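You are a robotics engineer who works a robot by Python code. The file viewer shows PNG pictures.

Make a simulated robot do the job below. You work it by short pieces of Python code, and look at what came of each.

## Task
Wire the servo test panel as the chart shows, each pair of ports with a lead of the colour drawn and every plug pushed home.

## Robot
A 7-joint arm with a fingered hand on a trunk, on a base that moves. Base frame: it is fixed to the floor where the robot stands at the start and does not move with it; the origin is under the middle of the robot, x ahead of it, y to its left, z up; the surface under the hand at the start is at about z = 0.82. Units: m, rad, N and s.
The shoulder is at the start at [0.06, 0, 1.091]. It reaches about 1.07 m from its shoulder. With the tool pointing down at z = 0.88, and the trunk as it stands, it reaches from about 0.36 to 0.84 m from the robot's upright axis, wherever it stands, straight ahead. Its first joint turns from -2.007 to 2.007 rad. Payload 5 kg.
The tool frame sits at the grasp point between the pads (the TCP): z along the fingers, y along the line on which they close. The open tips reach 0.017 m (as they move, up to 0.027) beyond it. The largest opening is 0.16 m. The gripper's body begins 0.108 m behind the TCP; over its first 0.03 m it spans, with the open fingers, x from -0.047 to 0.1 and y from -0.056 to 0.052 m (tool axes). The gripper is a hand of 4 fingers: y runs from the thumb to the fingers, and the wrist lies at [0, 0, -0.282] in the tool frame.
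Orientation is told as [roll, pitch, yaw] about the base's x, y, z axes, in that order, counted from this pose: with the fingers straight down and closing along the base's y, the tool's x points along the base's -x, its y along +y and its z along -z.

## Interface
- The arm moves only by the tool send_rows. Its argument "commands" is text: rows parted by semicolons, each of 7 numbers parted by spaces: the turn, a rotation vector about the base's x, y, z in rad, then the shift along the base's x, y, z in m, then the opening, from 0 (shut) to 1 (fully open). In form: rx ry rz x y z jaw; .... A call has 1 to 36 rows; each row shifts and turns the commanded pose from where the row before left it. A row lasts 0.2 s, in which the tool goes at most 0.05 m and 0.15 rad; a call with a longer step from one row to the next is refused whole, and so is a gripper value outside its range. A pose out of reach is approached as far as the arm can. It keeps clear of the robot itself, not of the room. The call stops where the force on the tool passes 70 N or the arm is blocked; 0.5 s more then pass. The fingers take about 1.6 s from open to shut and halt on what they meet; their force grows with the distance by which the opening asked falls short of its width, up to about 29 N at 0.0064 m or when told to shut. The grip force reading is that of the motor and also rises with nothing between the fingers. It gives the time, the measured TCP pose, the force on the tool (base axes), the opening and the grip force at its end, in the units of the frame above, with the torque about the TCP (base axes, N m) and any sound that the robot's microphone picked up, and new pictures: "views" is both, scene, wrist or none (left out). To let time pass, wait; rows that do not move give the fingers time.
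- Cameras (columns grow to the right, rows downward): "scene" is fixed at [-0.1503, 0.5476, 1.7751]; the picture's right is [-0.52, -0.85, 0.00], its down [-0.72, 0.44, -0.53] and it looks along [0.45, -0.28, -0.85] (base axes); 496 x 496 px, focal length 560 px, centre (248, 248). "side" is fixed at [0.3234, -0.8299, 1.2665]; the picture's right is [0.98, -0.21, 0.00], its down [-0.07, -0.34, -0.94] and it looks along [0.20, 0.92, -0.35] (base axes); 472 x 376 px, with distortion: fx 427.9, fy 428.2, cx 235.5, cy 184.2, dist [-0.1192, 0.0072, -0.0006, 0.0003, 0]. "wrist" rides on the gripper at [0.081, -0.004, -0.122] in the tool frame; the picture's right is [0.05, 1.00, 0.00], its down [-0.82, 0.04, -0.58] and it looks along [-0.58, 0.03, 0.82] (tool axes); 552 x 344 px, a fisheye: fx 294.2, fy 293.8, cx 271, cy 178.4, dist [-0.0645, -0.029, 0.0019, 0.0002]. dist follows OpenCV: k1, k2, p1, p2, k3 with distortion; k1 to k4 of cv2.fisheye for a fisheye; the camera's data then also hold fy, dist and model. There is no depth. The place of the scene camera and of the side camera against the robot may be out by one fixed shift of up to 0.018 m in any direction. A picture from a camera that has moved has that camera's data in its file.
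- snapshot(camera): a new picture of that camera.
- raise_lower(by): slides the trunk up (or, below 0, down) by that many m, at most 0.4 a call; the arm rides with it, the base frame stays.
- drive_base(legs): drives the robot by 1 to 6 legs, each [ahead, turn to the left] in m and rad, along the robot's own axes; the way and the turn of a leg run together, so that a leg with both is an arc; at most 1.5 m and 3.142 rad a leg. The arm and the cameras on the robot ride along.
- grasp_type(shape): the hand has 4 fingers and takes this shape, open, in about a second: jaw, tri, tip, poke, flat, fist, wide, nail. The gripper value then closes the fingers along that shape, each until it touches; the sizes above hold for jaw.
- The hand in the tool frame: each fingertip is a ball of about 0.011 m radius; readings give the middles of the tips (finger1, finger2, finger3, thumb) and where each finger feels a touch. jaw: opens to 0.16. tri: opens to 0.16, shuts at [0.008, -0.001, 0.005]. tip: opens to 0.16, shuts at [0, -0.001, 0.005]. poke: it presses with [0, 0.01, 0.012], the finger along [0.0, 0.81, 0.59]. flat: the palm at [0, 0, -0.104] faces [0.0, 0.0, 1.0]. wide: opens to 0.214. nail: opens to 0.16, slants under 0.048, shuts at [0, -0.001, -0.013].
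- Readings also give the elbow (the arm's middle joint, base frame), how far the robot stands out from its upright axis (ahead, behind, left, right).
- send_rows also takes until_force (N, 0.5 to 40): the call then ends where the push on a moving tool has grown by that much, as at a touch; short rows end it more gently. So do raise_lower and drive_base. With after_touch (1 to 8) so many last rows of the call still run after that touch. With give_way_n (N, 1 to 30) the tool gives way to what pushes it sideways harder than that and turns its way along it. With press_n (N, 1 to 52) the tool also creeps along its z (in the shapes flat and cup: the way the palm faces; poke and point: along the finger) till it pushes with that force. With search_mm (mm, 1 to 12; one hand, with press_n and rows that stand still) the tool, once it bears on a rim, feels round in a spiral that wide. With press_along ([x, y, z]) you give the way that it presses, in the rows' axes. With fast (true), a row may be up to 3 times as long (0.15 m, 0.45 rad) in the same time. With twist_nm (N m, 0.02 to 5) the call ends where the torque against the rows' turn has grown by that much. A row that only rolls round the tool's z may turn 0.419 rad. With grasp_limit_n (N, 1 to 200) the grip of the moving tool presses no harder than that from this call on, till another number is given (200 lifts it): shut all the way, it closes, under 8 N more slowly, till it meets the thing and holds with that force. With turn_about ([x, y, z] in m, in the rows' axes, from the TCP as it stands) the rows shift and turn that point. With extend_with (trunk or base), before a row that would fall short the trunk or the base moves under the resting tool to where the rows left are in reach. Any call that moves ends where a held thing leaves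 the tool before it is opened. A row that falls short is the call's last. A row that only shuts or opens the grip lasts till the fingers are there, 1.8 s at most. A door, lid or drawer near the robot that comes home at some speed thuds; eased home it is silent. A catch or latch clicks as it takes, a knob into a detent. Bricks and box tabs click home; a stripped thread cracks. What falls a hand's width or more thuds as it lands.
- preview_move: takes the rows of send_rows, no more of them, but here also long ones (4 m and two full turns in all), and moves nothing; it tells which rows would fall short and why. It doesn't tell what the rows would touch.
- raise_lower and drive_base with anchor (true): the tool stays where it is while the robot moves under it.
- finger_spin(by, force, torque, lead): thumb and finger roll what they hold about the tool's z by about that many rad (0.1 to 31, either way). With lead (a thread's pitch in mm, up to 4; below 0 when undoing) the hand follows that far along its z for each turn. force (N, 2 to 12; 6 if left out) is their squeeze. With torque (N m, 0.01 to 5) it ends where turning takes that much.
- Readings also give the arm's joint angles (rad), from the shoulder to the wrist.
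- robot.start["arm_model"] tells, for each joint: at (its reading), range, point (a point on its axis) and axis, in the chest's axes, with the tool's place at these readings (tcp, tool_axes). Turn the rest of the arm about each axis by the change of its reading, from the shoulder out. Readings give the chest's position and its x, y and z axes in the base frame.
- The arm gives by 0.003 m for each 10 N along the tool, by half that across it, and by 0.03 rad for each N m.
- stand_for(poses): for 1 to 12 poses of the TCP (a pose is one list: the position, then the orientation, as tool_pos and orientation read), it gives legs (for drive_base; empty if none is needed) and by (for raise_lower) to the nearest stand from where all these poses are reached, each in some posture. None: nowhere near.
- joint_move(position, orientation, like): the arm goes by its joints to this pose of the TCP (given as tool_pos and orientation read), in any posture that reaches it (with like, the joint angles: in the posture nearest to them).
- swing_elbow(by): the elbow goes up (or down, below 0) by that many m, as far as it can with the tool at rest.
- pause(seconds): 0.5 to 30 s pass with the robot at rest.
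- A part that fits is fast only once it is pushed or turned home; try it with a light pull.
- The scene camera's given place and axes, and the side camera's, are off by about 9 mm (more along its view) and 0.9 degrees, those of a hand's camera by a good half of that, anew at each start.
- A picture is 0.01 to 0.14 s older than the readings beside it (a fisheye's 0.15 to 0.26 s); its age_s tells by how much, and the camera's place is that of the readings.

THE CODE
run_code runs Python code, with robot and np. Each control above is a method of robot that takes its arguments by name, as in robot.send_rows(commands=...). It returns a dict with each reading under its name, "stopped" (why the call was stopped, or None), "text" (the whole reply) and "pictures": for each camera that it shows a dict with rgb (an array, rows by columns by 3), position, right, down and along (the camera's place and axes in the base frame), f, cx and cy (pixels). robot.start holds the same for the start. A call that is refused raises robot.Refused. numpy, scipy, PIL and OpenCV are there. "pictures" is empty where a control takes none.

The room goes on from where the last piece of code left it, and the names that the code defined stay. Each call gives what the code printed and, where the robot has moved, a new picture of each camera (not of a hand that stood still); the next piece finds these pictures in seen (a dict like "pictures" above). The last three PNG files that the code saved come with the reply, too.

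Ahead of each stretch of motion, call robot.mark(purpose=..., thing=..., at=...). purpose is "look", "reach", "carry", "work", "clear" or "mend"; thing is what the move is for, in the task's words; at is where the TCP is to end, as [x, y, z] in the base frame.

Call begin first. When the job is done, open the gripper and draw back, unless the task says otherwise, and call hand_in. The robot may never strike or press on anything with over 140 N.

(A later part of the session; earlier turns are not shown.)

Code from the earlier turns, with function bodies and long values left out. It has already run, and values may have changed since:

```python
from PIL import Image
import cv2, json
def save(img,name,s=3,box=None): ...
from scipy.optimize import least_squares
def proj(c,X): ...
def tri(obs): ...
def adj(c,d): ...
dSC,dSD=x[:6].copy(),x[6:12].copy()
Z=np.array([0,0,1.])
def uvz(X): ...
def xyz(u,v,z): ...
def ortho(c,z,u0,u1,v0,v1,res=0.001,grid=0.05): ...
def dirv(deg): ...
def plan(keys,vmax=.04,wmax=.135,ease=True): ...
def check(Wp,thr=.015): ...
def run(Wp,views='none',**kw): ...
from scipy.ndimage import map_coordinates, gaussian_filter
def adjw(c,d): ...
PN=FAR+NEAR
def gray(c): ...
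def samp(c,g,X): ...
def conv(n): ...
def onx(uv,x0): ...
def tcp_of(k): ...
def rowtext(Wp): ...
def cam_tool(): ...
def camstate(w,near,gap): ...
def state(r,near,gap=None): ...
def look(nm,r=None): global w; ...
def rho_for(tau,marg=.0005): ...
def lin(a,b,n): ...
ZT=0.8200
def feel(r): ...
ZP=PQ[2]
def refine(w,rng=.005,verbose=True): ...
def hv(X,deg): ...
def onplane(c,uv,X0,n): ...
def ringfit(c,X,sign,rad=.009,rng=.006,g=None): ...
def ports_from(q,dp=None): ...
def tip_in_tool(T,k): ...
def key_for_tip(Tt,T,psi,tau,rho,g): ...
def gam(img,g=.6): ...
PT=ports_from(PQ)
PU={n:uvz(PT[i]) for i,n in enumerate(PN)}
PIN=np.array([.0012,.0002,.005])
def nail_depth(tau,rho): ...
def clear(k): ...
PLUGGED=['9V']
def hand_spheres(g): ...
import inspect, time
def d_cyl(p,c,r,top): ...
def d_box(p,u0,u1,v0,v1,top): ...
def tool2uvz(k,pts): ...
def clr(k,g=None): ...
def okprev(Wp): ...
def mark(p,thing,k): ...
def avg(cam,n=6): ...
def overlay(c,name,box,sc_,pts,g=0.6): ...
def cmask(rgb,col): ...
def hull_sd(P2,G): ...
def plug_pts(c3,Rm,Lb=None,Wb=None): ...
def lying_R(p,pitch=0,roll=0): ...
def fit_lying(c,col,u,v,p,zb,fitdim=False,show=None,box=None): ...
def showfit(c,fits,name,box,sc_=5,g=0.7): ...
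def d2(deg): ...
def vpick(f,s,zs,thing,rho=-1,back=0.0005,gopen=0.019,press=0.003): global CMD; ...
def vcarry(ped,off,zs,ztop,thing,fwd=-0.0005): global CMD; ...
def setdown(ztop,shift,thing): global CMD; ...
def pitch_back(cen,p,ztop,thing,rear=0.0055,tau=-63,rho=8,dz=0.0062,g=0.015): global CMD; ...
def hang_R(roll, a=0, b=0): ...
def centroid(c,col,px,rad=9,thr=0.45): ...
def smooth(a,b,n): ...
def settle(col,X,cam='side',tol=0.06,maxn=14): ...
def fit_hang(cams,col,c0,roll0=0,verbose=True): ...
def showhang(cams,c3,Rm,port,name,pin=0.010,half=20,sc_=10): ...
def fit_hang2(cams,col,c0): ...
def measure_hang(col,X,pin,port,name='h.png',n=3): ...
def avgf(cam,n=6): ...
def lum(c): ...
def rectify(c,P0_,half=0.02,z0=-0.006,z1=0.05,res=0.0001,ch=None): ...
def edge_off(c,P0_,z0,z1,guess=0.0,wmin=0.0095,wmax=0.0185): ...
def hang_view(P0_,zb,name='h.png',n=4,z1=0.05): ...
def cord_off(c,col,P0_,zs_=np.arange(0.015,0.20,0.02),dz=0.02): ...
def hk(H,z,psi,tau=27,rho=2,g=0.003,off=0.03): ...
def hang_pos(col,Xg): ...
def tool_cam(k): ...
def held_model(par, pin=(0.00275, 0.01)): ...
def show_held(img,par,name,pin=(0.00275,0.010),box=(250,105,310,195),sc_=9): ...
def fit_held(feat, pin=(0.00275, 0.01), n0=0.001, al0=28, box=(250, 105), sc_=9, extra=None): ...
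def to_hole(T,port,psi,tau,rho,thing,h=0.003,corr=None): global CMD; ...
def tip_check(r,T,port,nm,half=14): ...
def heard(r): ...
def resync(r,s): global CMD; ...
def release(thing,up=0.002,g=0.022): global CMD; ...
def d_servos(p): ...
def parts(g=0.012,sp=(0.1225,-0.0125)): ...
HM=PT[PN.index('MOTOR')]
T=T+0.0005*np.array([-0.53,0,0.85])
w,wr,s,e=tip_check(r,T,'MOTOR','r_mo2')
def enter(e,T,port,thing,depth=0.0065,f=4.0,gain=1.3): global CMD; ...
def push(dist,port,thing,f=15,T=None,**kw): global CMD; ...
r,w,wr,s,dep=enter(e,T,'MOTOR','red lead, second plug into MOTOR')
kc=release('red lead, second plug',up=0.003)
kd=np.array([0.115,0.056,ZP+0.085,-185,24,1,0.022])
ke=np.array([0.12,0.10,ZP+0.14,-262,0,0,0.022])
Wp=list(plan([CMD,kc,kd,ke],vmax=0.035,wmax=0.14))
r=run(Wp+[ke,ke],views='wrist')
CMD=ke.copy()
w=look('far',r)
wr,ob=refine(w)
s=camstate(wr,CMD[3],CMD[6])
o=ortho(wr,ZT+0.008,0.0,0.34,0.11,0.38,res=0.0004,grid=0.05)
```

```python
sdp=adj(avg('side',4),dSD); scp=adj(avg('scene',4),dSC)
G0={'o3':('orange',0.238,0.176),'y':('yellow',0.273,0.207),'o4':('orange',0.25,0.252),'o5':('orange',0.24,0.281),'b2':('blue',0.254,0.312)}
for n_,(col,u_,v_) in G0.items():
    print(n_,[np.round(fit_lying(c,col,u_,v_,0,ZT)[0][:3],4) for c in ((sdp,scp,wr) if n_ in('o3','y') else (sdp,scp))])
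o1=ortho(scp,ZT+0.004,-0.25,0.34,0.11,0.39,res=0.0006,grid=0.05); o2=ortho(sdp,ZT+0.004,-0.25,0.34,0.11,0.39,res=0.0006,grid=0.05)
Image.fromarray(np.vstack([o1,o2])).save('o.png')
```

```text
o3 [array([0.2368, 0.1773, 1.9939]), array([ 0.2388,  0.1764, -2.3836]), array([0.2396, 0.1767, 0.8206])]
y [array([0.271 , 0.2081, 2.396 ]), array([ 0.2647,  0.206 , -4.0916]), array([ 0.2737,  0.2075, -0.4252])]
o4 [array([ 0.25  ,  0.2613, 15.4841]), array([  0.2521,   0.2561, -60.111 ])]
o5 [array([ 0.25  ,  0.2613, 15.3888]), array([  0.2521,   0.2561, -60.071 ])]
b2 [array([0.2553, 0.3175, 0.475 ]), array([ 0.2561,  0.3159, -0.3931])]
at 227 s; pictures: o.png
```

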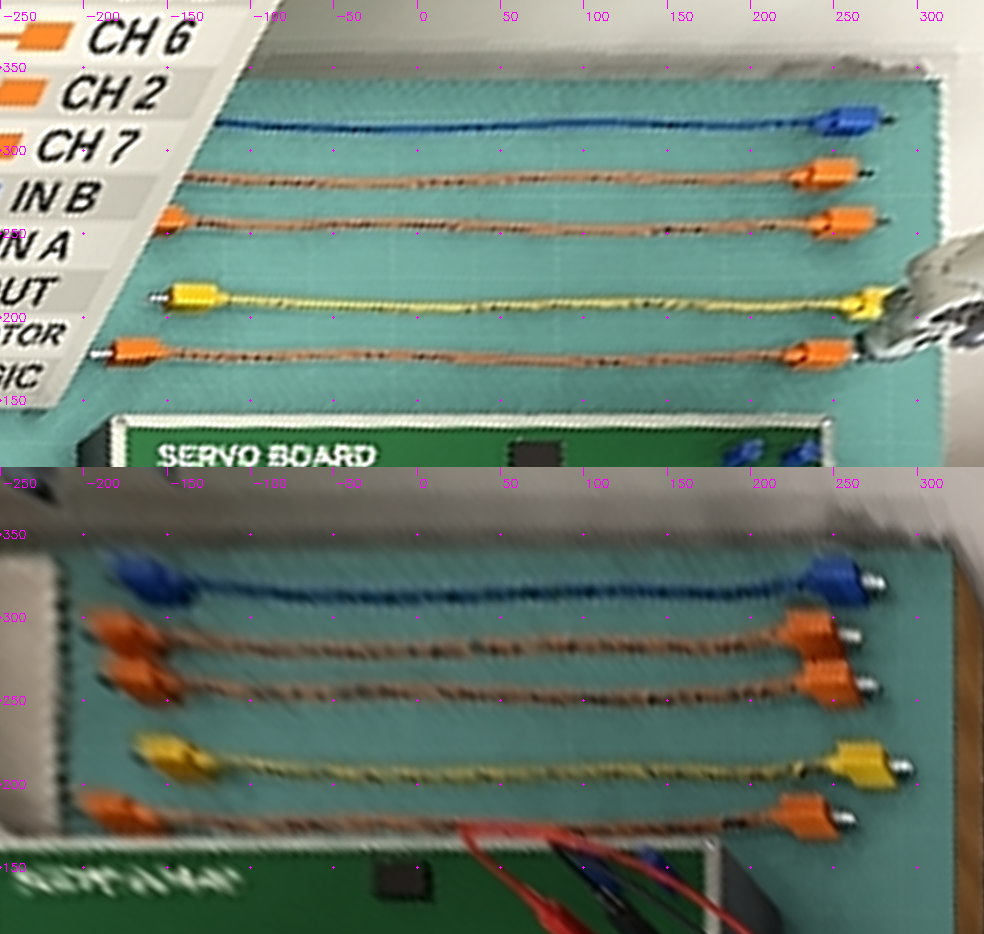

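```python
robot.mark(purpose='reach',thing='yellow lead, first plug',at=[float(x) for x in xyz(0.2737,0.2075,ZT+0.055)])
r=robot.drive_base(legs=[[0,float(np.radians(-140))],[0.10,float(np.radians(52))]],anchor=True)
print(r['text']); last=r
print(uvz(np.array([*r['robot x, y, heading'][:2],0])), np.degrees(r['robot x, y, heading'][2])+66.9, uvz(np.array(r['chest position'])))
w=look('far2'); wr,ob=refine(w,rng=0.012); s=camstate(wr,CMD[3],CMD[6]); print(s,state(r,CMD[3]))
```

```text
time_s: 254.7
tool_pos: [0.5847, -0.1288, 0.9997]
orientation: [-0.005, 0.0, -2.606]
contact_force: [-0.4, 0.3, 0.8]
moment: [0.0, -0.01, 0.01]
finger_gap: 0.0213
grasp_force: 0.0
shape: tip
fingertips: [[0.0303, 0.124, -0.0149], [-0.0008, 0.0221, 0.0073], [-0.0296, 0.125, -0.015], [-0.0005, -0.0236, 0.0034]]
joint angles: [-0.654, 0.342, -0.108, 1.747, -0.295, 1.241, 0.827]
elbow: [0.2272, -0.1839, 1.4433]
trunk travel left (down, up): [-0.701, 0.289]
robot x, y, heading: [0.0091, -0.1986, -0.391]
stands out: [0.641, 0.302, 0.378, 0.345]
chest position: [0.0095, -0.2004, 1.0927]
chest axes: [[0.9245, -0.3811, -0.0002], [0.3811, 0.9245, -0.0001], [0.0002, 0.0, 1.0]]
[-0.0401 -0.4576  0.    ] 44.497350210384816 [-0.0383 -0.4579  1.0927]
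rings ['CH1', 'CH2', 'CH3', 'CH4', 'CH5', 'CH6', 'CH7', 'INA', 'INB', 'OUT', 'MOTOR', 'BASE', 'SHOULDER', 'ELBOW', 'WRIST', 'LAMP'] d [-0.8  2.5  0.6  1.9 -0.7  2.9] rms 0.16
[   0.1205    0.1002    0.9969 -262.3232   -0.0635   -0.336     0.022 ] [   0.1213    0.1005    0.9947 -262.3881    0.       -0.2865    0.0213]
at 255 s; pictures: scene, wrist, side
```

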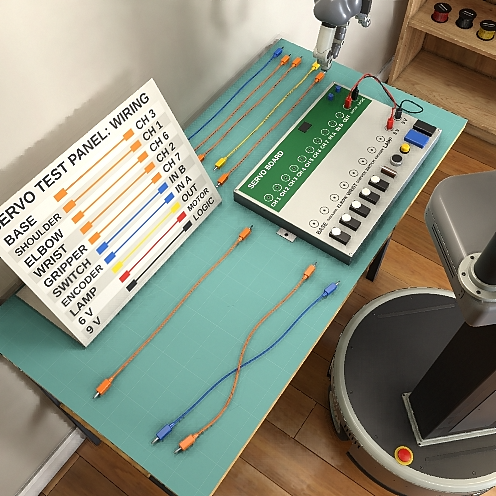

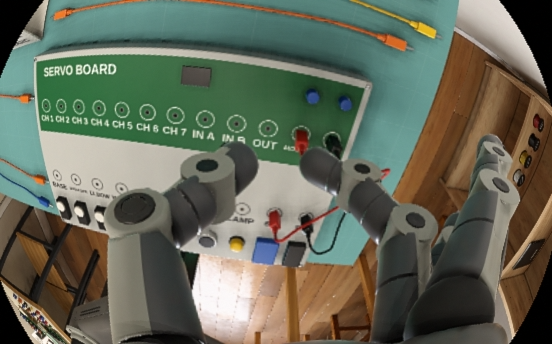

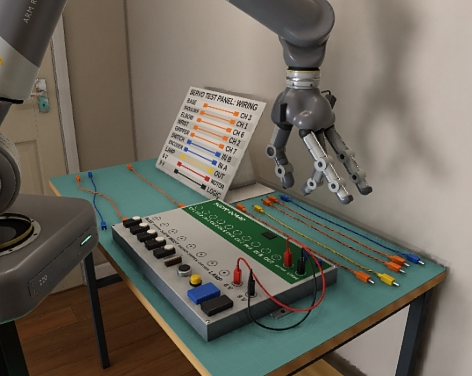

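```python
kg=np.array([0.2737,0.2075,ZT+0.055,-355,0,0,0.022])
kf=np.array([0.245,0.195,ZT+0.12,-335,0,0,0.022])
Wp=list(plan([CMD,kf,kg],vmax=0.035,wmax=0.2)); print(len(Wp)); check(Wp,0.015)
kp=np.array([0.254,0.256,ZT+0.027,-346,0,-1,0.012]); kr=np.array([0.246,0.254,ZT+0.020,-346,-60,5,0.012])
check([kg-[0,0,0.0413,0,0,0,0],kp,(kp+kr)/2,kr],0.02)
test=Wp+list(lin(kg,kp,3))[1:]+list(lin(kp,kr,9))[1:]
Wp=list(plan([CMD,kf,kg],vmax=0.035,wmax=0.14))
if okprev(test):
    mark('reach','yellow lead, first plug',kg)
    r=run(Wp+[kg,kg],views='wrist'); CMD=kg.copy(); feel(r)
    w=look('y_hov',r); s=camstate(w,CMD[3],CMD[6]); print(s,state(r,CMD[3]))
    f1,e1=fit_lying(w,'yellow',0.2737,0.2075,0,ZT); print(f1,e1)
    o=ortho(w,ZT+0.008,0.15,0.34,0.13,0.36,res=0.0003,grid=0.05); Image.fromarray(o).save('o.png')
```

```text
12
rows 11 tight: {}
rows 3 tight: {'fing/table': (4, 0), 'thumb/table': (4, 0), 'f2d/table': (19, 3), 'thd/table': (15, 3), 'sp3/table': (2, 3), 'sp3/panel': (17, 2), 'sp3d/table': (10, 3), 'sp3d/panel': (3, 3)}
every row is in reach
t=258.4 uvz=[0.2743 0.208  0.8809] F(uvz)=[-0.1  0.2  0.2] gap=0.0213 gf=0.2 q=[-0.63  0.88 -0.43  1.24  0.02  1.28  2.08] stop=None
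['moment: [-0.06, -0.01, 0.0]', 'fingertips: [[0.0303, 0.124, -0.0149], [-0.0008, 0.0221, 0.0073], [-0.0296, 0.125, -0.015], [-0.0005, -0.0236, 0.0034]]', "joints allow a turn about the tool's z of: [2.094, -5.585]"]
[   0.2769    0.2083    0.8743 -355.22     -0.17     -0.4177    0.022 ] [   0.2755    0.2079    0.8759 -355.3322   -0.0573   -0.3438    0.0213]
[ 0.2738  0.2078 -0.635   0.024   0.012 ] 0.12525959286719268
at 258 s; pictures: scene, wrist, side, o.png
```

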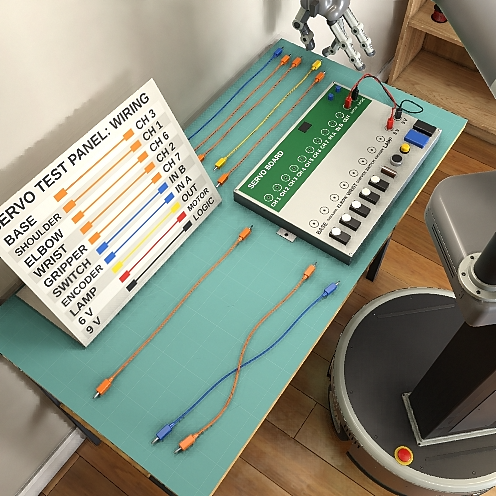

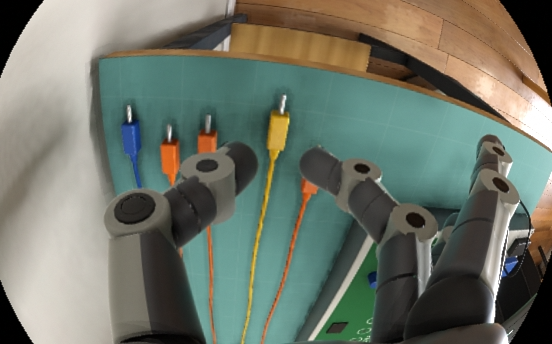

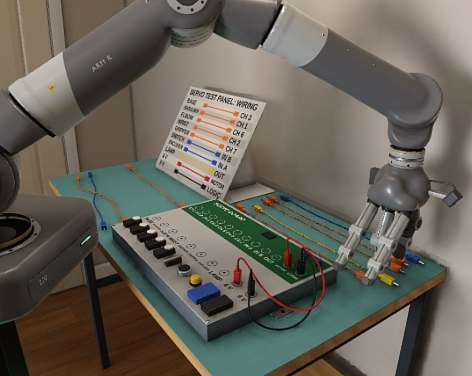

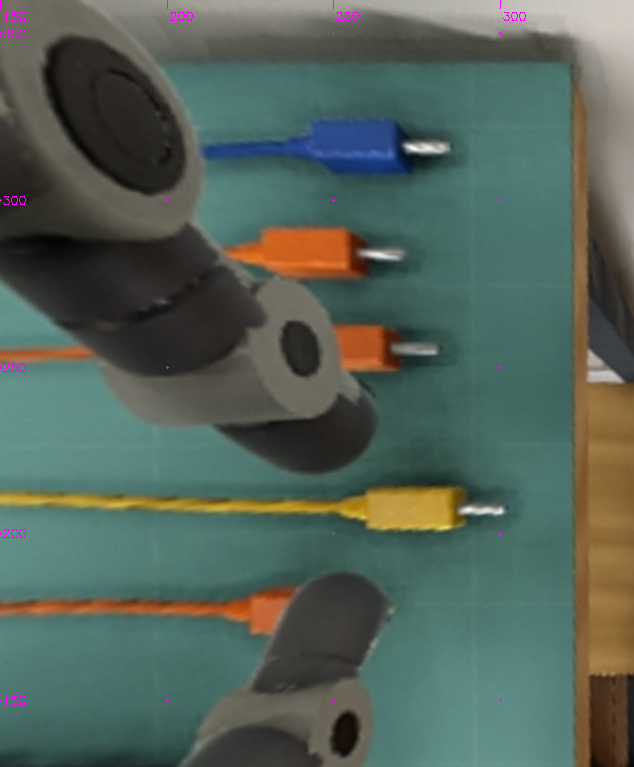

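```python
def both(r,w,near):
    a=camstate(w,near,CMD[6]); b=state(r,near); m=(a+b)/2; m[6]=CMD[6]; return m
s_=s.copy()
f1p=f1.copy(); f1p[2]=2.0
r=vpick(f1p,s,ZT,'yellow lead, first plug',back=-0.0005,press=0.0032)
w=look('y_pk',r); s=camstate(w,CMD[3],CMD[6]); print(s,state(r,CMD[3]))
fh,eh=fit_lying(w,'yellow',*f1[:3],ZT); print(fh,eh)
off=np.array([(fh[:2]-s[:2])@d2(s[3]),(fh[:2]-s[:2])@d2(s[3]+90),0]); print(off)
if 0.0105<r['finger_gap']<0.0145 and abs(off[0])<0.005:
    ped=np.array([0.2537,0.2553,14.0])
    r=vcarry(ped,off,ZT,ZT+0.012,'yellow lead, first plug',fwd=-0.0015)
    w=look('y_ov',r); s=camstate(w,CMD[3],CMD[6]); print(s,state(r,CMD[3]))
    fh,eh=fit_lying(w,'yellow',s[0],s[1],s[3],s[2]-0.0137); print(fh,eh)
    showfit(w,[(xyz(0.2537,0.2553,ZT+.006),lying_R(0))],'w.png',(210,85,350,205),6)
```

```text
t=260.8 uvz=[0.2722 0.2075 0.838 ] F(uvz)=[0.4 2.  5.3] gap=0.0131 gf=4.2 q=[-0.63  0.93 -0.42  1.28  0.09  1.17  2.14] stop=None
['moment: [0.08, -0.13, 0.0]', 'fingertips: [[0.0304, 0.1135, -0.0062], [0.0001, 0.0145, 0.0055], [-0.0293, 0.1159, -0.0082], [0.0002, -0.018, 0.0038]]', 'touch: [-, [0.0003, 0.0049, 0.0063], -, [-0.0018, -0.0181, 0.0158]]', "joints allow a turn about the tool's z of: [1.745, -5.76]"]
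[   0.2739    0.2073    0.8343 -358.3931   -0.1398   -1.4622    0.007 ] [   0.2735    0.2075    0.833  -358.3645   -0.172    -1.547     0.0131]
[0.2737 0.2081 0.4664 0.024  0.012 ] 0.22289174683152588
[-0.0002  0.0008  0.    ]
8
t=262.8 uvz=[0.255  0.2542 0.8554] F(uvz)=[ 0.8  0.1 -0.2] gap=0.0127 gf=4.2 q=[-0.62  1.   -0.38  1.07  0.    1.31  1.99] stop=None
['moment: [0.01, 0.01, 0.0]', 'fingertips: [[0.0305, 0.1058, -0.0013], [0.0001, 0.0145, 0.0055], [-0.0298, 0.1084, -0.0008], [0.0002, -0.018, 0.0038]]', 'touch: [-, [-0.0003, 0.005, 0.0058], -, [0.0002, -0.0068, 0.0063]]', "joints allow a turn about the tool's z of: [1.745, -5.411]"]
[   0.2549    0.2536    0.8503 -346.3352   -0.165    -1.3416    0.007 ] [   0.2562    0.2544    0.8504 -346.2774   -0.1146   -1.2032    0.0127]
[   0.2558    0.2545 -345.8979    0.024     0.012 ] 0.2954321363474638
at 263 s; pictures: scene, wrist, side, w.png
```

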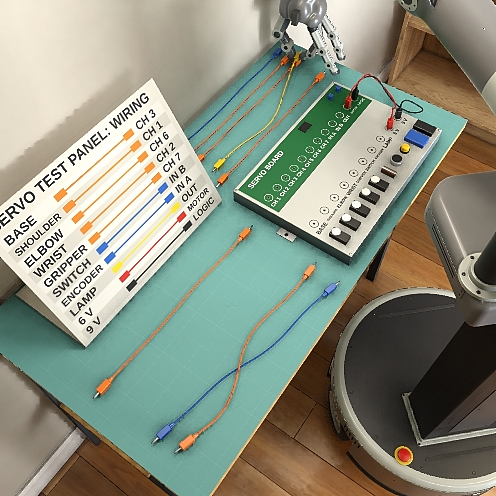

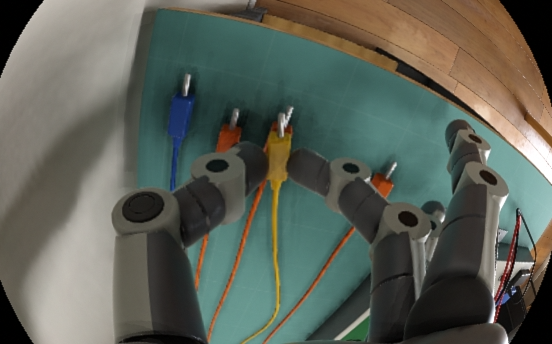

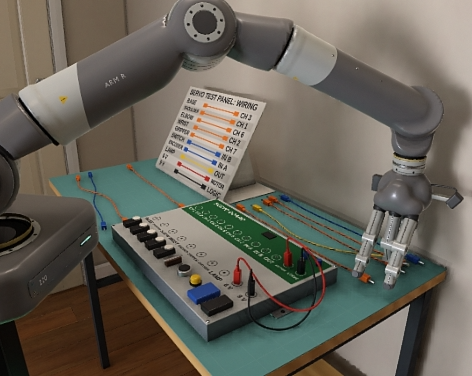

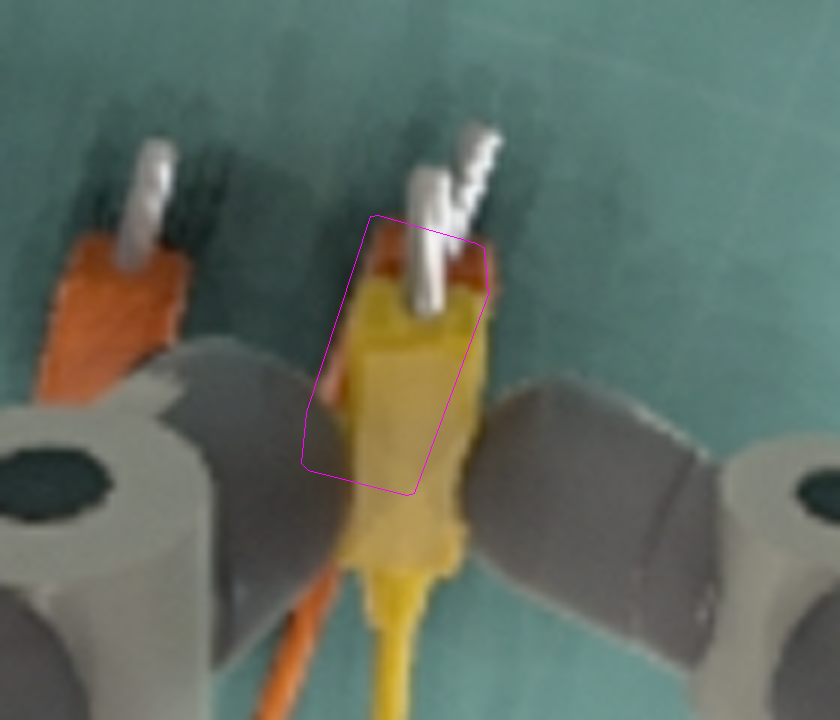

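```python
r=setdown(ZT+0.012,np.array([-0.0033,0.0003]),'yellow lead, first plug')
cen=np.array([0.2525,0.2552])
if r['finger_gap']>0.009:
    r=pitch_back(cen,14,ZT+0.012,'yellow lead, first plug',rear=0.005,tau=-61,rho=5.5,dz=0.0072,g=0.0162)
    w=look('y_rg',r); s=camstate(w,CMD[3],CMD[6]); print(s,state(r,CMD[3]),CMD)
    fr_,er=fit_lying(w,'yellow',cen[0],cen[1],14,ZT+0.012); print(fr_,er,'from rear',0.012-(fr_[:2]-s[:2])@d2(fr_[2]),'left',(fr_[:2]-s[:2])@d2(fr_[2]+90))
    showfit(w,[(xyz(fr_[0],fr_[1],ZT+.018),lying_R(fr_[2]))],'w.png',(210,85,350,205),6)
```

```text
t=263.7 uvz=[0.2512 0.2546 0.8483] F(uvz)=[0.3 0.3 1.4] gap=0.0129 gf=3.8 q=[-0.63  1.   -0.38  1.08  0.01  1.3   2.  ] stop=None
['moment: [0.06, -0.02, 0.02]', 'fingertips: [[0.0305, 0.1058, -0.0013], [0.0001, 0.0145, 0.0055], [-0.0298, 0.1084, -0.0008], [0.0002, -0.018, 0.0038]]', 'touch: [-, [-0.0002, 0.0045, 0.005], -, [0.0002, -0.0073, 0.005]]', "joints allow a turn about the tool's z of: [1.745, -5.411]"]
t=266.8 uvz=[0.2424 0.252  0.8444] F(uvz)=[ 0.3 -1.4  2.6] gap=0.0155 gf=0.1 q=[-1.48  1.46 -1.16  1.47 -0.03  0.69  2.82] stop=None
['moment: [-0.18, 0.32, -0.03]', 'fingertips: [[0.0305, 0.1058, -0.0013], [-0.0004, 0.0151, 0.0052], [-0.0309, 0.1106, -0.0048], [-0.0001, -0.0191, 0.003]]', 'touch: [-, -, [-0.0381, 0.1088, 0.0008], -]', "joints allow a turn about the tool's z of: [0.698, -6.283]"]
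[   0.2491    0.2532    0.842  -345.946   -61.0713    5.5944    0.0162] [   0.2473    0.2528    0.8431 -345.9278  -61.0479    5.5757    0.0155] [   0.2457    0.2535    0.8392 -346.      -61.        5.5       0.0162]
[ 0.2551  0.2552 21.769   0.024   0.012 ] 0.24495936905646273 from rear 0.005658898091778359 left -0.00027928984582824463
at 267 s; pictures: scene, wrist, side, w.png
```

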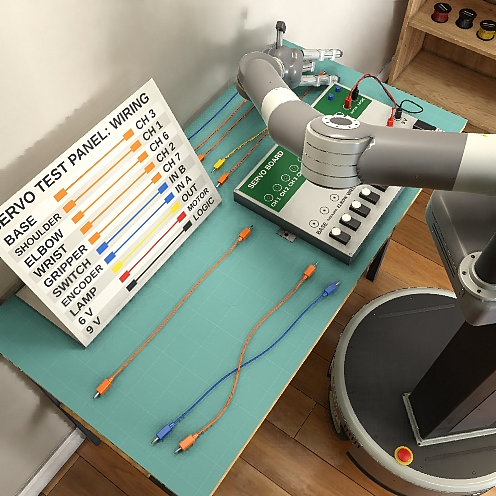

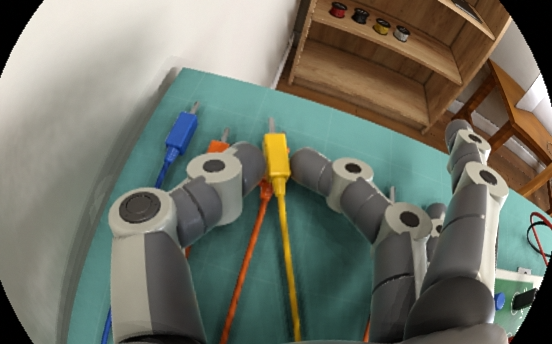

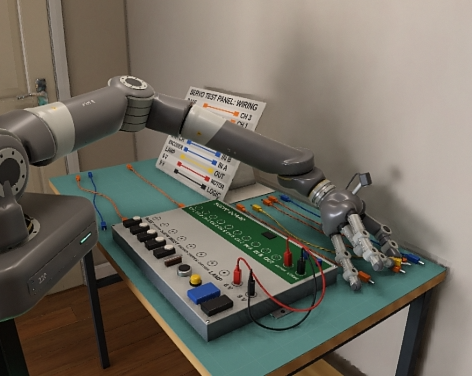

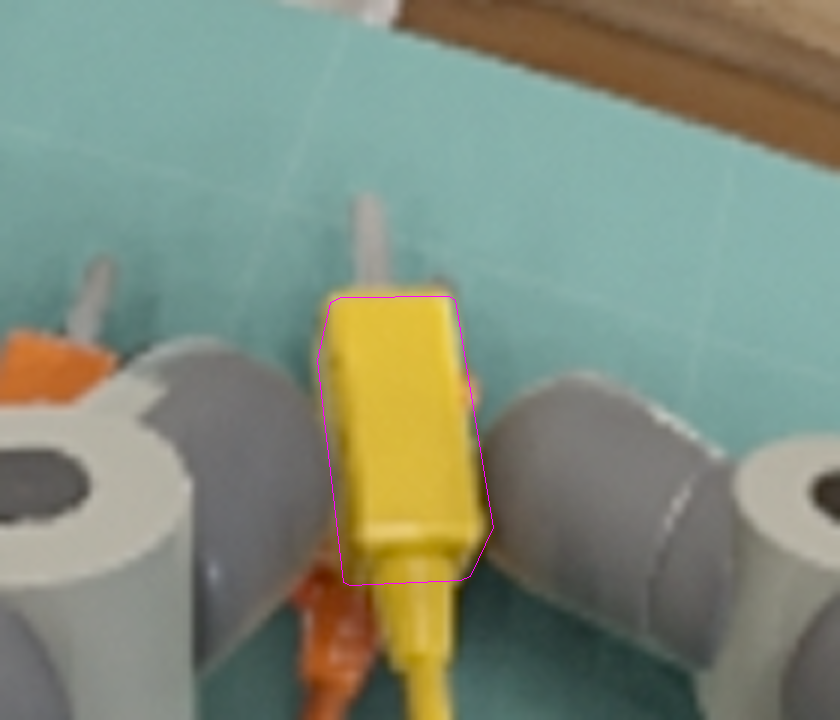

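```python
k1=CMD.copy(); k1[5]=8.3; k1[2]=0.8375; k1[3]+=2
mark('reach','yellow lead, first plug',k1)
r=run([CMD,(CMD+k1)/2,k1,k1],views='wrist'); CMD=k1.copy(); feel(r)
w=look('y_rg2',r); s=both(r,w,CMD[3]); print(s)
if s[2]<0.8408:
    k2=k1.copy(); k2[6]=0.005
    r=run([CMD,k2,k2,k2],grasp_limit_n=8,views='wrist'); CMD=k2.copy(); feel(r)
    w=look('y_gr',r); s=both(r,w,CMD[3]); print(s)
save(gam(w['rgb'],0.8),'w.png',5,(210,95,350,205))
```

```text
t=267.7 uvz=[0.2429 0.252  0.8409] F(uvz)=[-1.7 -0.9  5.7] gap=0.0155 gf=0.1 q=[-1.49  1.46 -1.17  1.48 -0.    0.68  2.75] stop=None
['moment: [-0.27, 0.45, -0.18]', 'fingertips: [[0.0305, 0.1058, -0.0013], [-0.0004, 0.0151, 0.0052], [-0.0306, 0.1011, 0.002], [-0.0001, -0.0191, 0.003]]', 'touch: [-, -, [-0.0376, 0.0992, 0.0061], [-0.0052, -0.0078, 0.0049]]', "joints allow a turn about the tool's z of: [0.698, -6.283]"]
[   0.2473    0.2527    0.8395 -343.907   -61.0326    8.6432    0.0162]
t=269.0 uvz=[0.243  0.2505 0.8381] F(uvz)=[-0.5 -0.7  1.4] gap=0.0124 gf=5.3 q=[-1.49  1.46 -1.17  1.49  0.01  0.67  2.76] stop=None
['moment: [-0.09, 0.03, -0.03]', 'fingertips: [[0.0295, 0.1073, -0.0022], [0.0002, 0.0137, 0.0047], [-0.0305, 0.1103, -0.0036], [0.0, -0.0179, 0.0038]]', 'touch: [-, [-0.0006, 0.0051, 0.0039], [-0.0392, 0.1101, 0.001], [-0.0023, -0.0071, 0.0055]]', "joints allow a turn about the tool's z of: [0.698, -6.283]"]
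[   0.2484    0.2525    0.8367 -343.8004  -61.0804    7.9956    0.005 ]
at 269 s; pictures: scene, wrist, side, w.png
```

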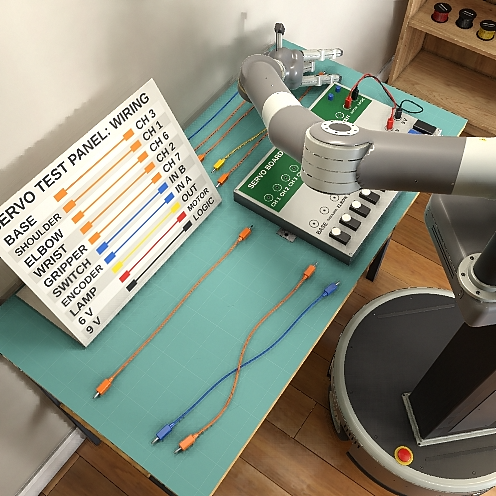

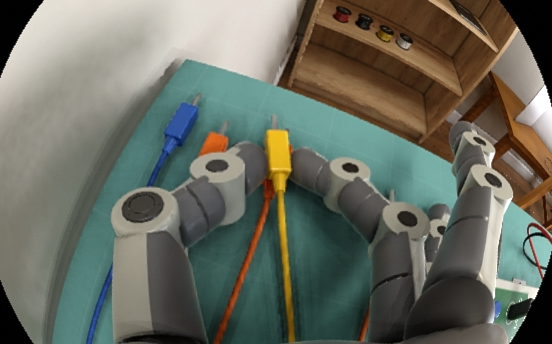

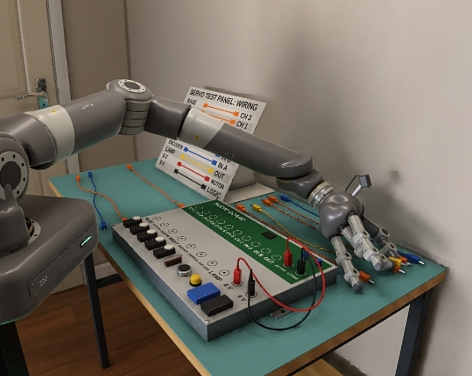

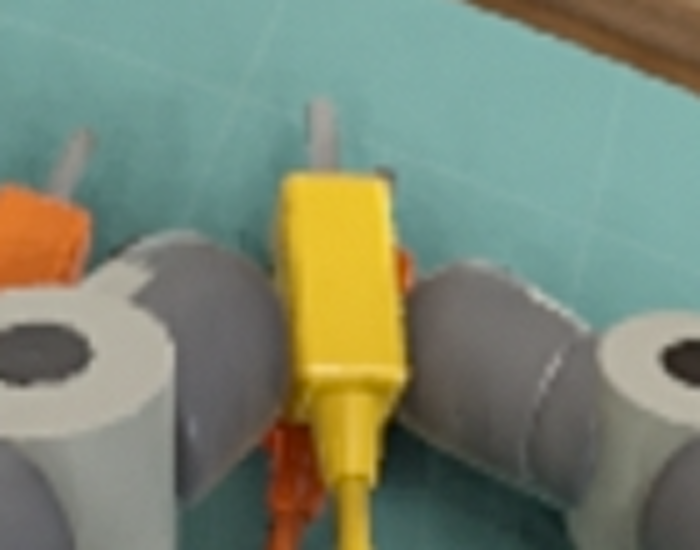

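```python
g=0.003; PL=PU['LAMP']
ks=[CMD,np.array([CMD[0],CMD[1]-0.002,ZT+0.05,-344,-60,8,g]),
 np.array([0.20,0.225,0.98,-333,-45,5,g]),
 np.array([0.08,0.20,1.14,-295,-25,2,g]),
 np.array([0.0,0.195,1.265,-245,-15,2,g])]
kD=np.array([PL[0]-0.033,PL[1],1.262,-180,5,2,g])
W1=list(plan(ks,vmax=0.035,wmax=0.135)); W2=smooth(ks[-1],kD,17)
print(len(W1)); check(W1[1:]+W2,0.015)
if okprev(W1+W2[1:]):
    mark('carry','yellow lead',ks[-1])
    r=run(W1,grasp_limit_n=10); CMD=ks[-1].copy(); feel(r)
    if r['finger_gap']>0.008:
        mark('carry','yellow lead, hanging plug to LAMP',kD)
        r=run(W2+[kD],views='wrist',grasp_limit_n=16); CMD=kD.copy(); feel(r)
```

```text
20
rows 36 tight: {'sp3/table': (11, 0)}
every row is in reach
t=273.3 uvz=[0.0029 0.1925 1.2683] F(uvz)=[-0.7  0.5 -0.8] gap=0.0097 gf=4.3 q=[-1.2   0.36 -0.67  1.13 -0.21  1.8   0.38] stop=None
['moment: [-0.02, -0.02, 0.01]', 'fingertips: [[0.0296, 0.0941, 0.0048], [-0.0002, 0.0143, 0.0058], [-0.0303, 0.0945, 0.0041], [0.0008, -0.0169, 0.004]]', 'touch: [-, [-0.0002, 0.0053, 0.0053], -, [-0.0002, -0.0068, 0.0044]]', "joints allow a turn about the tool's z of: [3.665, -3.491]"]
t=277.1 uvz=[ 0.0794 -0.06    1.2673] F(uvz)=[-0.7 -0.4 -0.5] gap=0.0076 gf=7.2 q=[-1.29 -0.23 -0.51  1.7  -0.86  1.99 -0.66] stop=None
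['moment: [-0.04, 0.02, -0.01]', 'fingertips: [[0.0296, 0.0941, 0.0048], [0.0, 0.0129, 0.006], [-0.03, 0.0946, 0.0053], [0.0008, -0.0169, 0.004]]', 'touch: [-, [0.0001, 0.0046, 0.0045], -, [0.0002, -0.0068, 0.0045]]', "joints allow a turn about the tool's z of: [3.665, -2.443]"]
at 277 s; pictures: scene, wrist, side
```

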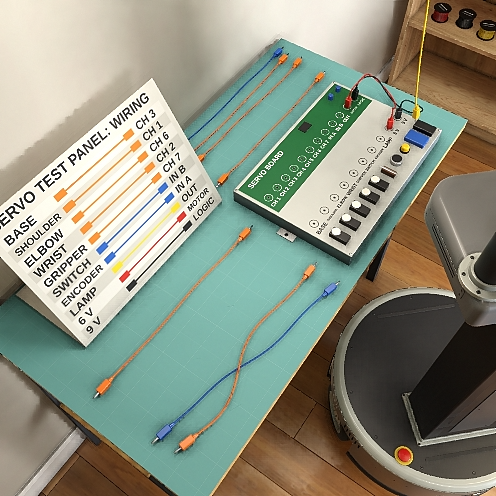

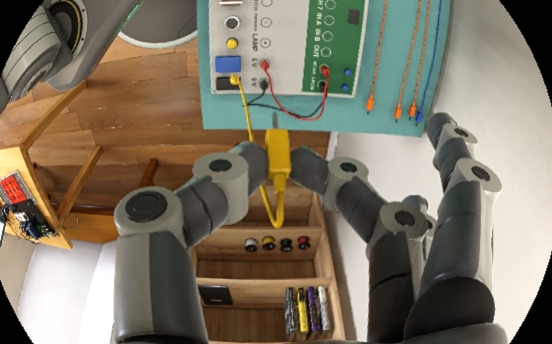

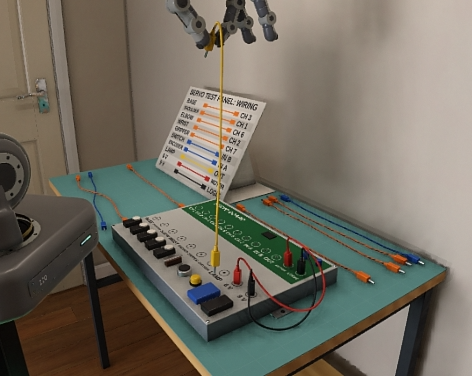

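```python
def wait_rest(col,X,tol=0.06,maxn=25):
    hist=[]
    for i in range(maxn):
        c=adj(robot.snapshot(camera='side')['pictures']['side'],dSD); px=proj(c,X)[0]
        m=cmask(c['rgb'],col); y0=int(px[1]); x0=int(px[0]); row=m[y0-45:y0-25,x0-45:x0+45].mean(0); i0=row.argmax(); ww=np.clip(row-0.6*row[i0]-0.4*np.median(row),0,None); ww[:max(i0-4,0)]=0; ww[i0+5:]=0
        hist.append((ww*np.arange(len(ww))).sum()/ww.sum()+x0-45)
        if len(hist)>=4 and np.ptp(hist[-4:])<tol: break
        time.sleep(0.3)
    return np.array(hist)
HL=PT[PN.index('LAMP')]
print(np.round(wait_rest('yellow',HL+0.06*Z,maxn=12),2))
```

```text
[224.   223.79 224.28 224.78 224.92 224.92 224.94 224.89]
at 282 s; pictures: none, as the robot has not moved
```

```python
def wrist_avg(n=4):
    ims=[robot.snapshot(camera='wrist')['pictures']['wrist'] for i in range(n)]
    c=dict(ims[-1]); c['rgb']=np.mean([i['rgb'].astype(float) for i in ims],0); return c
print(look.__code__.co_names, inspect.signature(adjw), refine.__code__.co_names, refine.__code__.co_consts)
w=look('y_D1'); wr,ob=refine(w); print(camstate(wr,CMD[3],CMD[6]))
sdp=adj(avgf('side',3),dSD); scp=adj(avgf('scene',3),dSC)
Xg=HL+0.06*Z
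ca=centroid(sdp,'yellow',centroid(sdp,'yellow',proj(sdp,Xg)[0],12),8); cb=centroid(scp,'yellow',centroid(scp,'yellow',proj(scp,Xg)[0],10),7)
Xb=tri([(sdp,ca),(scp,cb)]); print(uvz(Xb)-PL)
P0_=xyz(*uvz(Xb)[:2],ZP)
d=hang_view(P0_,uvz(Xb)[2]-ZP-0.014,z1=0.09)
q=proj(wr,Xb)[0]; overlay(wr,'w.png',(int(q[0])-30,max(int(q[1])-25,0),int(q[0])+30,int(q[1])+25),10,[Xb,HL],0.8)
```

```text
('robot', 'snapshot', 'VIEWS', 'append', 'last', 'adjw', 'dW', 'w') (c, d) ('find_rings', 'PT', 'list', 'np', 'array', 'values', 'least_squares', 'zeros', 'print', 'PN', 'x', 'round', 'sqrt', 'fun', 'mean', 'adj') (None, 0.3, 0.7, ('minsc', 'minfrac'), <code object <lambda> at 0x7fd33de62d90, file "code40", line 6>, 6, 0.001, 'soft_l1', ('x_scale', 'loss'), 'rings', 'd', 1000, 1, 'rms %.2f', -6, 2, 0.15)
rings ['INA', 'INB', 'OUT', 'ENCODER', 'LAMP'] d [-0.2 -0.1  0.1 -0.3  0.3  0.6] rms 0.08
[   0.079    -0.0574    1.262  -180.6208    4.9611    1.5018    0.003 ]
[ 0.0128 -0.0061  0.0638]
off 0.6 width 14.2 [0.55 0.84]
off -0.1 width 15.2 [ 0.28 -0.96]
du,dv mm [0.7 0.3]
at 282 s; pictures: h.png, w.png
```

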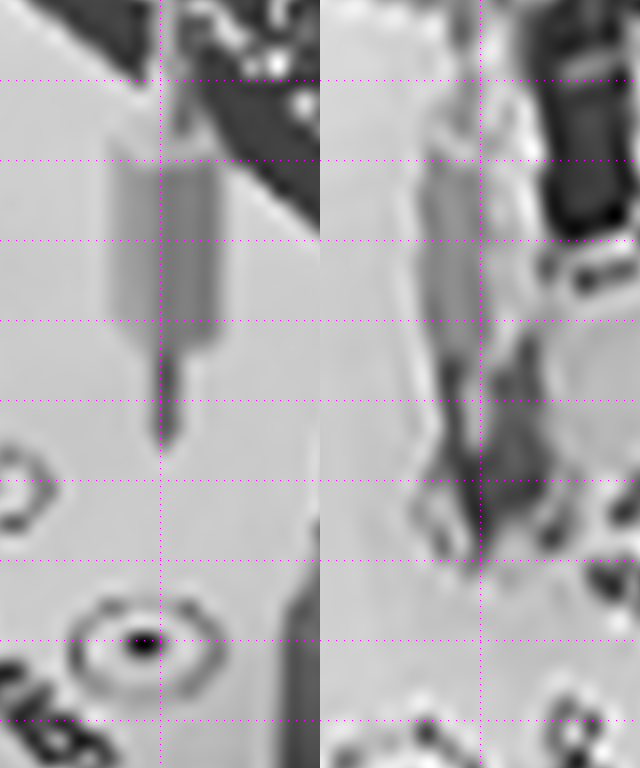

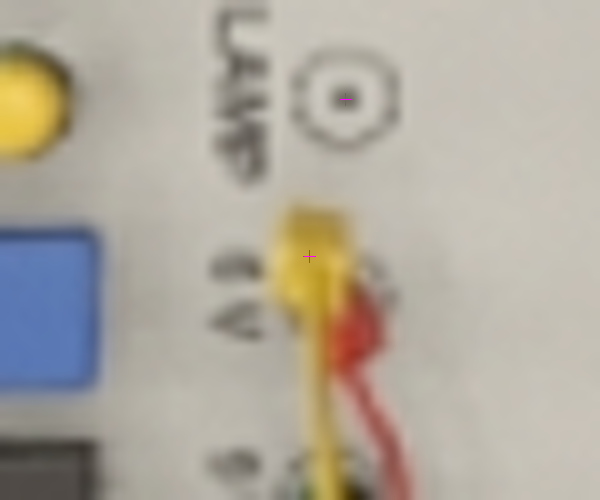

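```python
def cmask(rgb,col):
    a=rgb.astype(float); r_,g_,b_=a[...,0],a[...,1],a[...,2]; s_=r_+g_+b_+30
    if col=='red': m=(r_-g_)/s_
    elif col=='orange': m=(r_-b_)/s_
    elif col=='yellow': m=(np.minimum(r_,g_)-b_)/s_
    elif col=='blue': m=(b_-g_)/s_
    return m
JP=0.0135
def side_pin(sdp,P0_,zt_guess):
    Y,xs,zs,e=rectify(sdp,P0_,half=0.012,z0=zt_guess-0.007,z1=zt_guess+0.016,ch=lum(sdp))
    band=(zs>zt_guess+0.003)&(zs<zt_guess+0.009); pr=Y[band].mean(0); pr=gaussian_filter(pr,3)
    dk=np.median(pr)-pr; i=dk.argmax(); ww=np.clip(dk-0.4*dk[i],0,None); ww[np.abs(xs-xs[i])>0.003]=0
    x0=(ww*xs).sum()/ww.sum(); col=Y[:,np.abs(xs-x0)<0.0008].mean(1); bg=np.median(pr); mid=(bg+col[band].mean())/2
    j=np.where(band)[0][-1]
    while j<len(col)-1 and col[j]<mid: j+=1
    return x0,zs[j],e
def wrist_fit(wr,col,c0):
    m=cmask(wr['rgb'],col); x=np.array([c0[0]*1000,c0[1]*1000,0.0]); cam=wr['position']
    for sig in (1.5,0.7):
        b_,rl=plug_pts(xyz(x[0]/1000,x[1]/1000,c0[2]),hang_R(x[2])); q=proj(wr,b_); pad=2+2*sig
        x0_,y0_=np.floor(q.min(0)-pad).astype(int); x1_,y1_=np.ceil(q.max(0)+pad).astype(int); y0_=max(y0_,0)
        gx,gy=np.meshgrid(np.arange(x0_,x1_+1),np.arange(y0_,y1_+1)); G=np.c_[gx.ravel(),gy.ravel()].astype(float)
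        mm=gaussian_filter(m,max(sig-0.7,0.01))[gy,gx].ravel(); keep=hull_sd(q,G)<pad; G=G[keep]; mm=mm[keep]
        lo=np.percentile(mm,30); hi=np.percentile(mm,93); mm=np.clip((mm-lo)/(hi-lo),0,1)
        def rs(y):
            c3=xyz(y[0]/1000,y[1]/1000,c0[2]); Rm=hang_R(y[2]); b_,rl=plug_pts(c3,Rm)
            cd=np.array([c3+Rm@np.array([xx,0.0018*np.cos(t),0.0018*np.sin(t)]) for xx in(-0.02,-0.09) for t in np.linspace(0,6.28,6,endpoint=False)])
            d=np.minimum(hull_sd(proj(wr,b_),G),hull_sd(proj(wr,cd),G)); return 1/(1+np.exp(np.clip(d/(0.75*sig),-30,30)))-mm
        best=None
        for r0 in ([0,22,45,67] if sig<1 else [0]):
            y0=x.copy(); y0[2]=r0; so=least_squares(rs,y0,loss='soft_l1',f_scale=0.3,x_scale=[1,1,20])
            if best is None or so.cost<best.cost: best=so
        x=best.x
    return x,float(np.sqrt(np.mean(best.fun**2)))
def D_measure(col,port,zt_guess,guess=(0,0),rest=True):
    Hh=PT[PN.index(port)]; Pp=uvz(Hh)
    if rest: hs=wait_rest(col,Hh+(zt_guess+0.026)*Z,maxn=12); print('rest',np.round(hs[-4:],2),len(hs))
    w=look('D'); wa=wrist_avg(3); w['rgb']=np.clip((wa['rgb']*3+w['rgb'])/4,0,255).astype(np.uint8); wr,ob=refine(w)
    sdp=adj(avgf('side',4),dSD)
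    x0,zt_,e=side_pin(sdp,Hh,zt_guess)
    c0=np.array([Pp[0]+guess[0],Pp[1]+guess[1],ZP+zt_+JP+0.012]); x,er=wrist_fit(wr,col,c0); dw=x[:2]/1000-Pp[:2]
    n_=np.array([-e[1],e[0]]); zt2=zt_-0.5*(dw@n_)
    c0[2]=ZP+zt2+JP+0.012; c0[:2]=x[:2]/1000; x,er=wrist_fit(wr,col,c0); dw=x[:2]/1000-Pp[:2]
    err=e*(0.75*x0+0.25*(dw@e))+n_*(dw@n_)
    print('side: off %.2f z %.1f | wrist du,dv'%(x0*1000,zt_*1000),np.round(dw*1000,2),'along e %.2f roll %.0f rms %.2f'%(dw@e*1000,x[2],er),'| err',np.round(err*1000,2),'z %.1f'%(zt2*1000))
    Y,xs,zs,_=rectify(sdp,Hh,half=0.016,z0=-0.006,z1=0.05,res=0.000125,ch=lum(sdp))
    im=np.clip((Y-Y.min())/(Y.max()-Y.min())*255,0,255).astype(np.uint8); im=np.dstack([im]*3).copy(); im[::6,len(xs)//2]=(255,0,255)
    for zz in np.arange(0,0.049,0.01): im[np.argmin(abs(zs-zz)),::8]=(255,0,255)
    c3=xyz(x[0]/1000,x[1]/1000,c0[2]); q=proj(wr,c3)[0]; box=np.array([int(q[0])-16,max(int(q[1])-18,0)]); sc_=len(zs)/32
    i2=cv2.resize(np.ascontiguousarray(gam(wr['rgb'],0.8)[box[1]:box[1]+32,box[0]:box[0]+32]),(len(zs),len(zs)),interpolation=cv2.INTER_CUBIC)
    f=lambda P_:((proj(wr,P_)-box+.5)*sc_).astype(np.int32)
    cv2.polylines(i2,[cv2.convexHull(f(plug_pts(c3,hang_R(x[2]))[0]))],True,(0,0,255),1)
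    cv2.polylines(i2,[f(np.array([Hh+0.0092*dirv(a_) for a_ in range(0,360,15)]))],True,(255,0,255),1)
    Image.fromarray(np.hstack([im,i2])).save('h.png')
    return err,zt2
x,er=wrist_fit(wr,'yellow',[PL[0]+0.013,PL[1]-0.006,ZP+0.0338+0.0255]); dw=x[:2]/1000-PL[:2]; print(dw,er)
kt=CMD.copy(); kt[:2]-=dw; kt[2]-=0.0338-0.007
mark('carry','yellow lead, hanging plug to LAMP',kt)
r=run(smooth(CMD,kt,12)+[kt]); CMD=kt.copy()
err,zt_=D_measure('yellow','LAMP',0.007)
```

```text
[ 0.0161 -0.0048] 0.11574480743746864
t=284.2 uvz=[ 0.064  -0.0558  1.2396] F(uvz)=[ 0.4 -0.5 -0.4] gap=0.0076 gf=7.1 q=[-1.3  -0.23 -0.48  1.77 -0.8   1.9  -0.57] stop=None
rest [222.42 222.41 222.4  222.4 ] 8
rings ['CH7', 'INA', 'INB', 'OUT', 'SWITCH', 'ENCODER'] d [ 0.2  0.2  0.1  0.2 -0.7  0.1] rms 0.09
side: off -0.29 z 8.6 | wrist du,dv [0.   0.74] along e 0.62 roll 0 rms 0.13 | err [-0.37  0.16] z 8.4
at 286 s; pictures: scene, wrist, side, h.png
```

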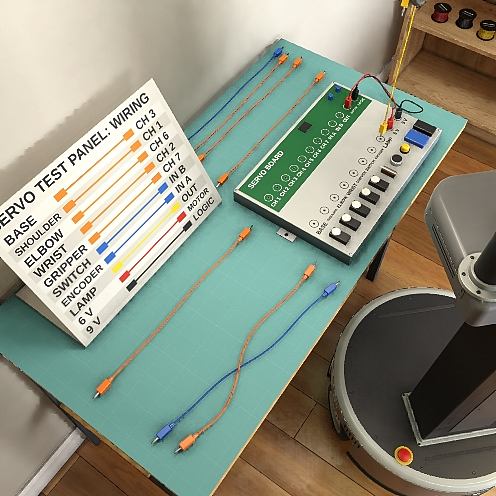

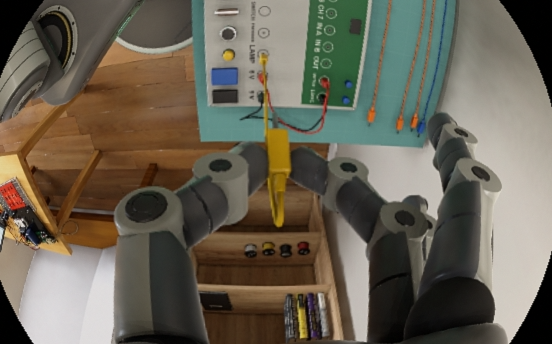

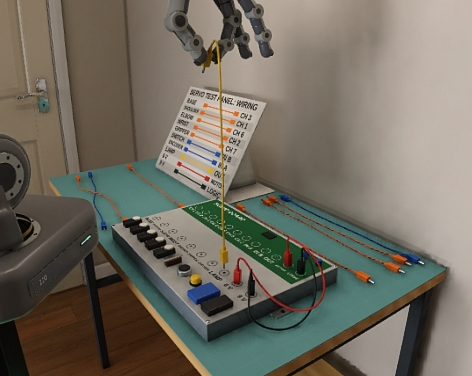

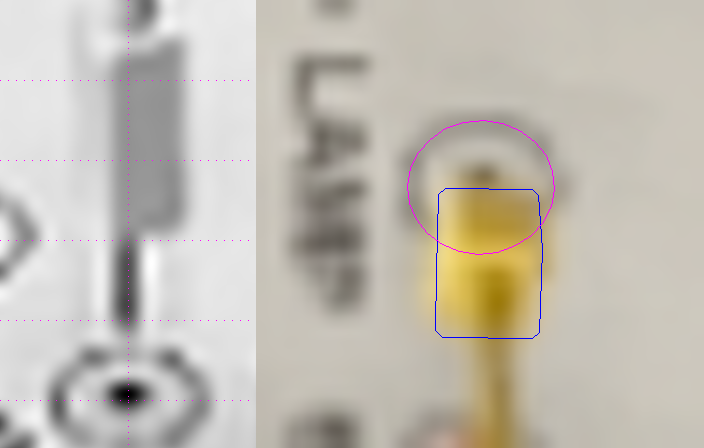

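```python
kt=CMD.copy(); kt[:3]+=[0.0003,0,-0.0185]
mark('carry','yellow lead, hanging plug into LAMP',kt)
r=run(smooth(CMD,kt,9)); CMD=kt.copy(); time.sleep(0.8)
def side_view(port,name='h.png',extra=True):
    Hh=PT[PN.index(port)]; ims=[]
    for cam,dd in (('side',dSD),('scene',dSC)):
        c=adj(avgf(cam,3),dd); Y,xs,zs,_=rectify(c,Hh,half=0.022,z0=-0.008,z1=0.055,res=0.00015)
        im=gam(np.clip(Y,0,255).astype(np.uint8),0.8).copy(); im[::6,len(xs)//2]=(255,0,255)
        for zz in np.arange(0,0.054,0.01): im[np.argmin(abs(zs-zz)),::8]=(255,0,255)
        ims.append(im)
    Image.fromarray(np.hstack(ims)).save(name)
side_view('LAMP')
```

```text
t=287.9 uvz=[ 0.0643 -0.0558  1.22  ] F(uvz)=[ 0.8 -0.2  0.2] gap=0.0076 gf=7.0 q=[-1.29 -0.24 -0.48  1.82 -0.77  1.83 -0.53] stop=None
at 288 s; pictures: scene, wrist, side, h.png
```

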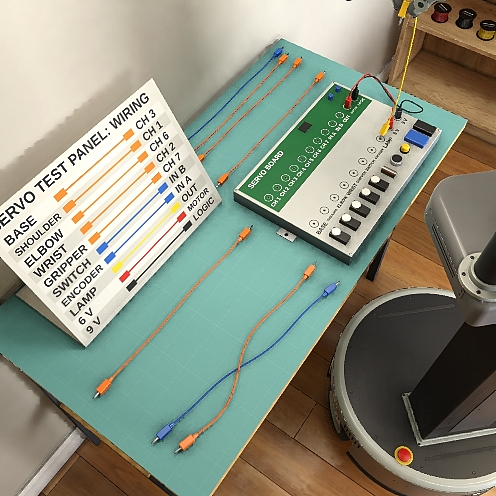

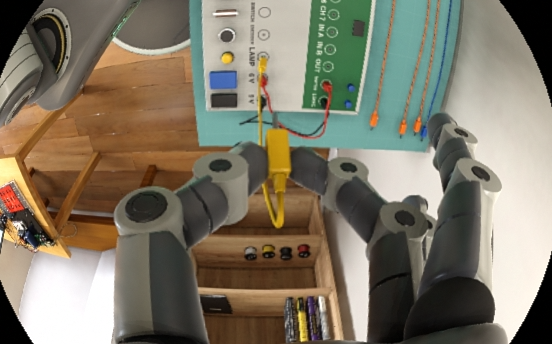

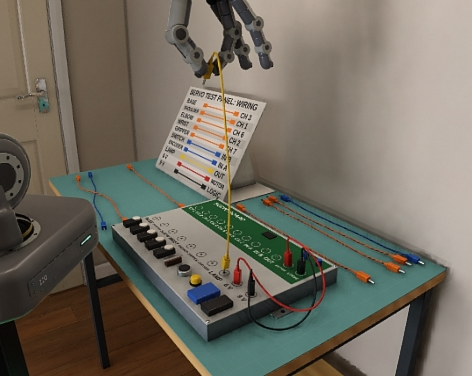

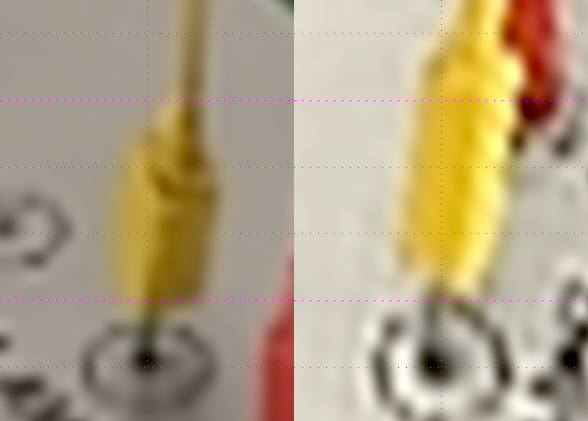

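```python
kt=CMD.copy(); kt[:3]+=[-0.003,0,0.0055]
r=run(list(lin(CMD,kt,4))); CMD=kt.copy(); time.sleep(1.0)
side_view('LAMP')
```

```text
t=289.0 uvz=[ 0.0614 -0.0556  1.2273] F(uvz)=[ 0.4  0.6 -0.5] gap=0.0078 gf=7.5 q=[-1.29 -0.24 -0.47  1.81 -0.78  1.85 -0.53] stop=None
at 289 s; pictures: scene, wrist, side, h.png
```

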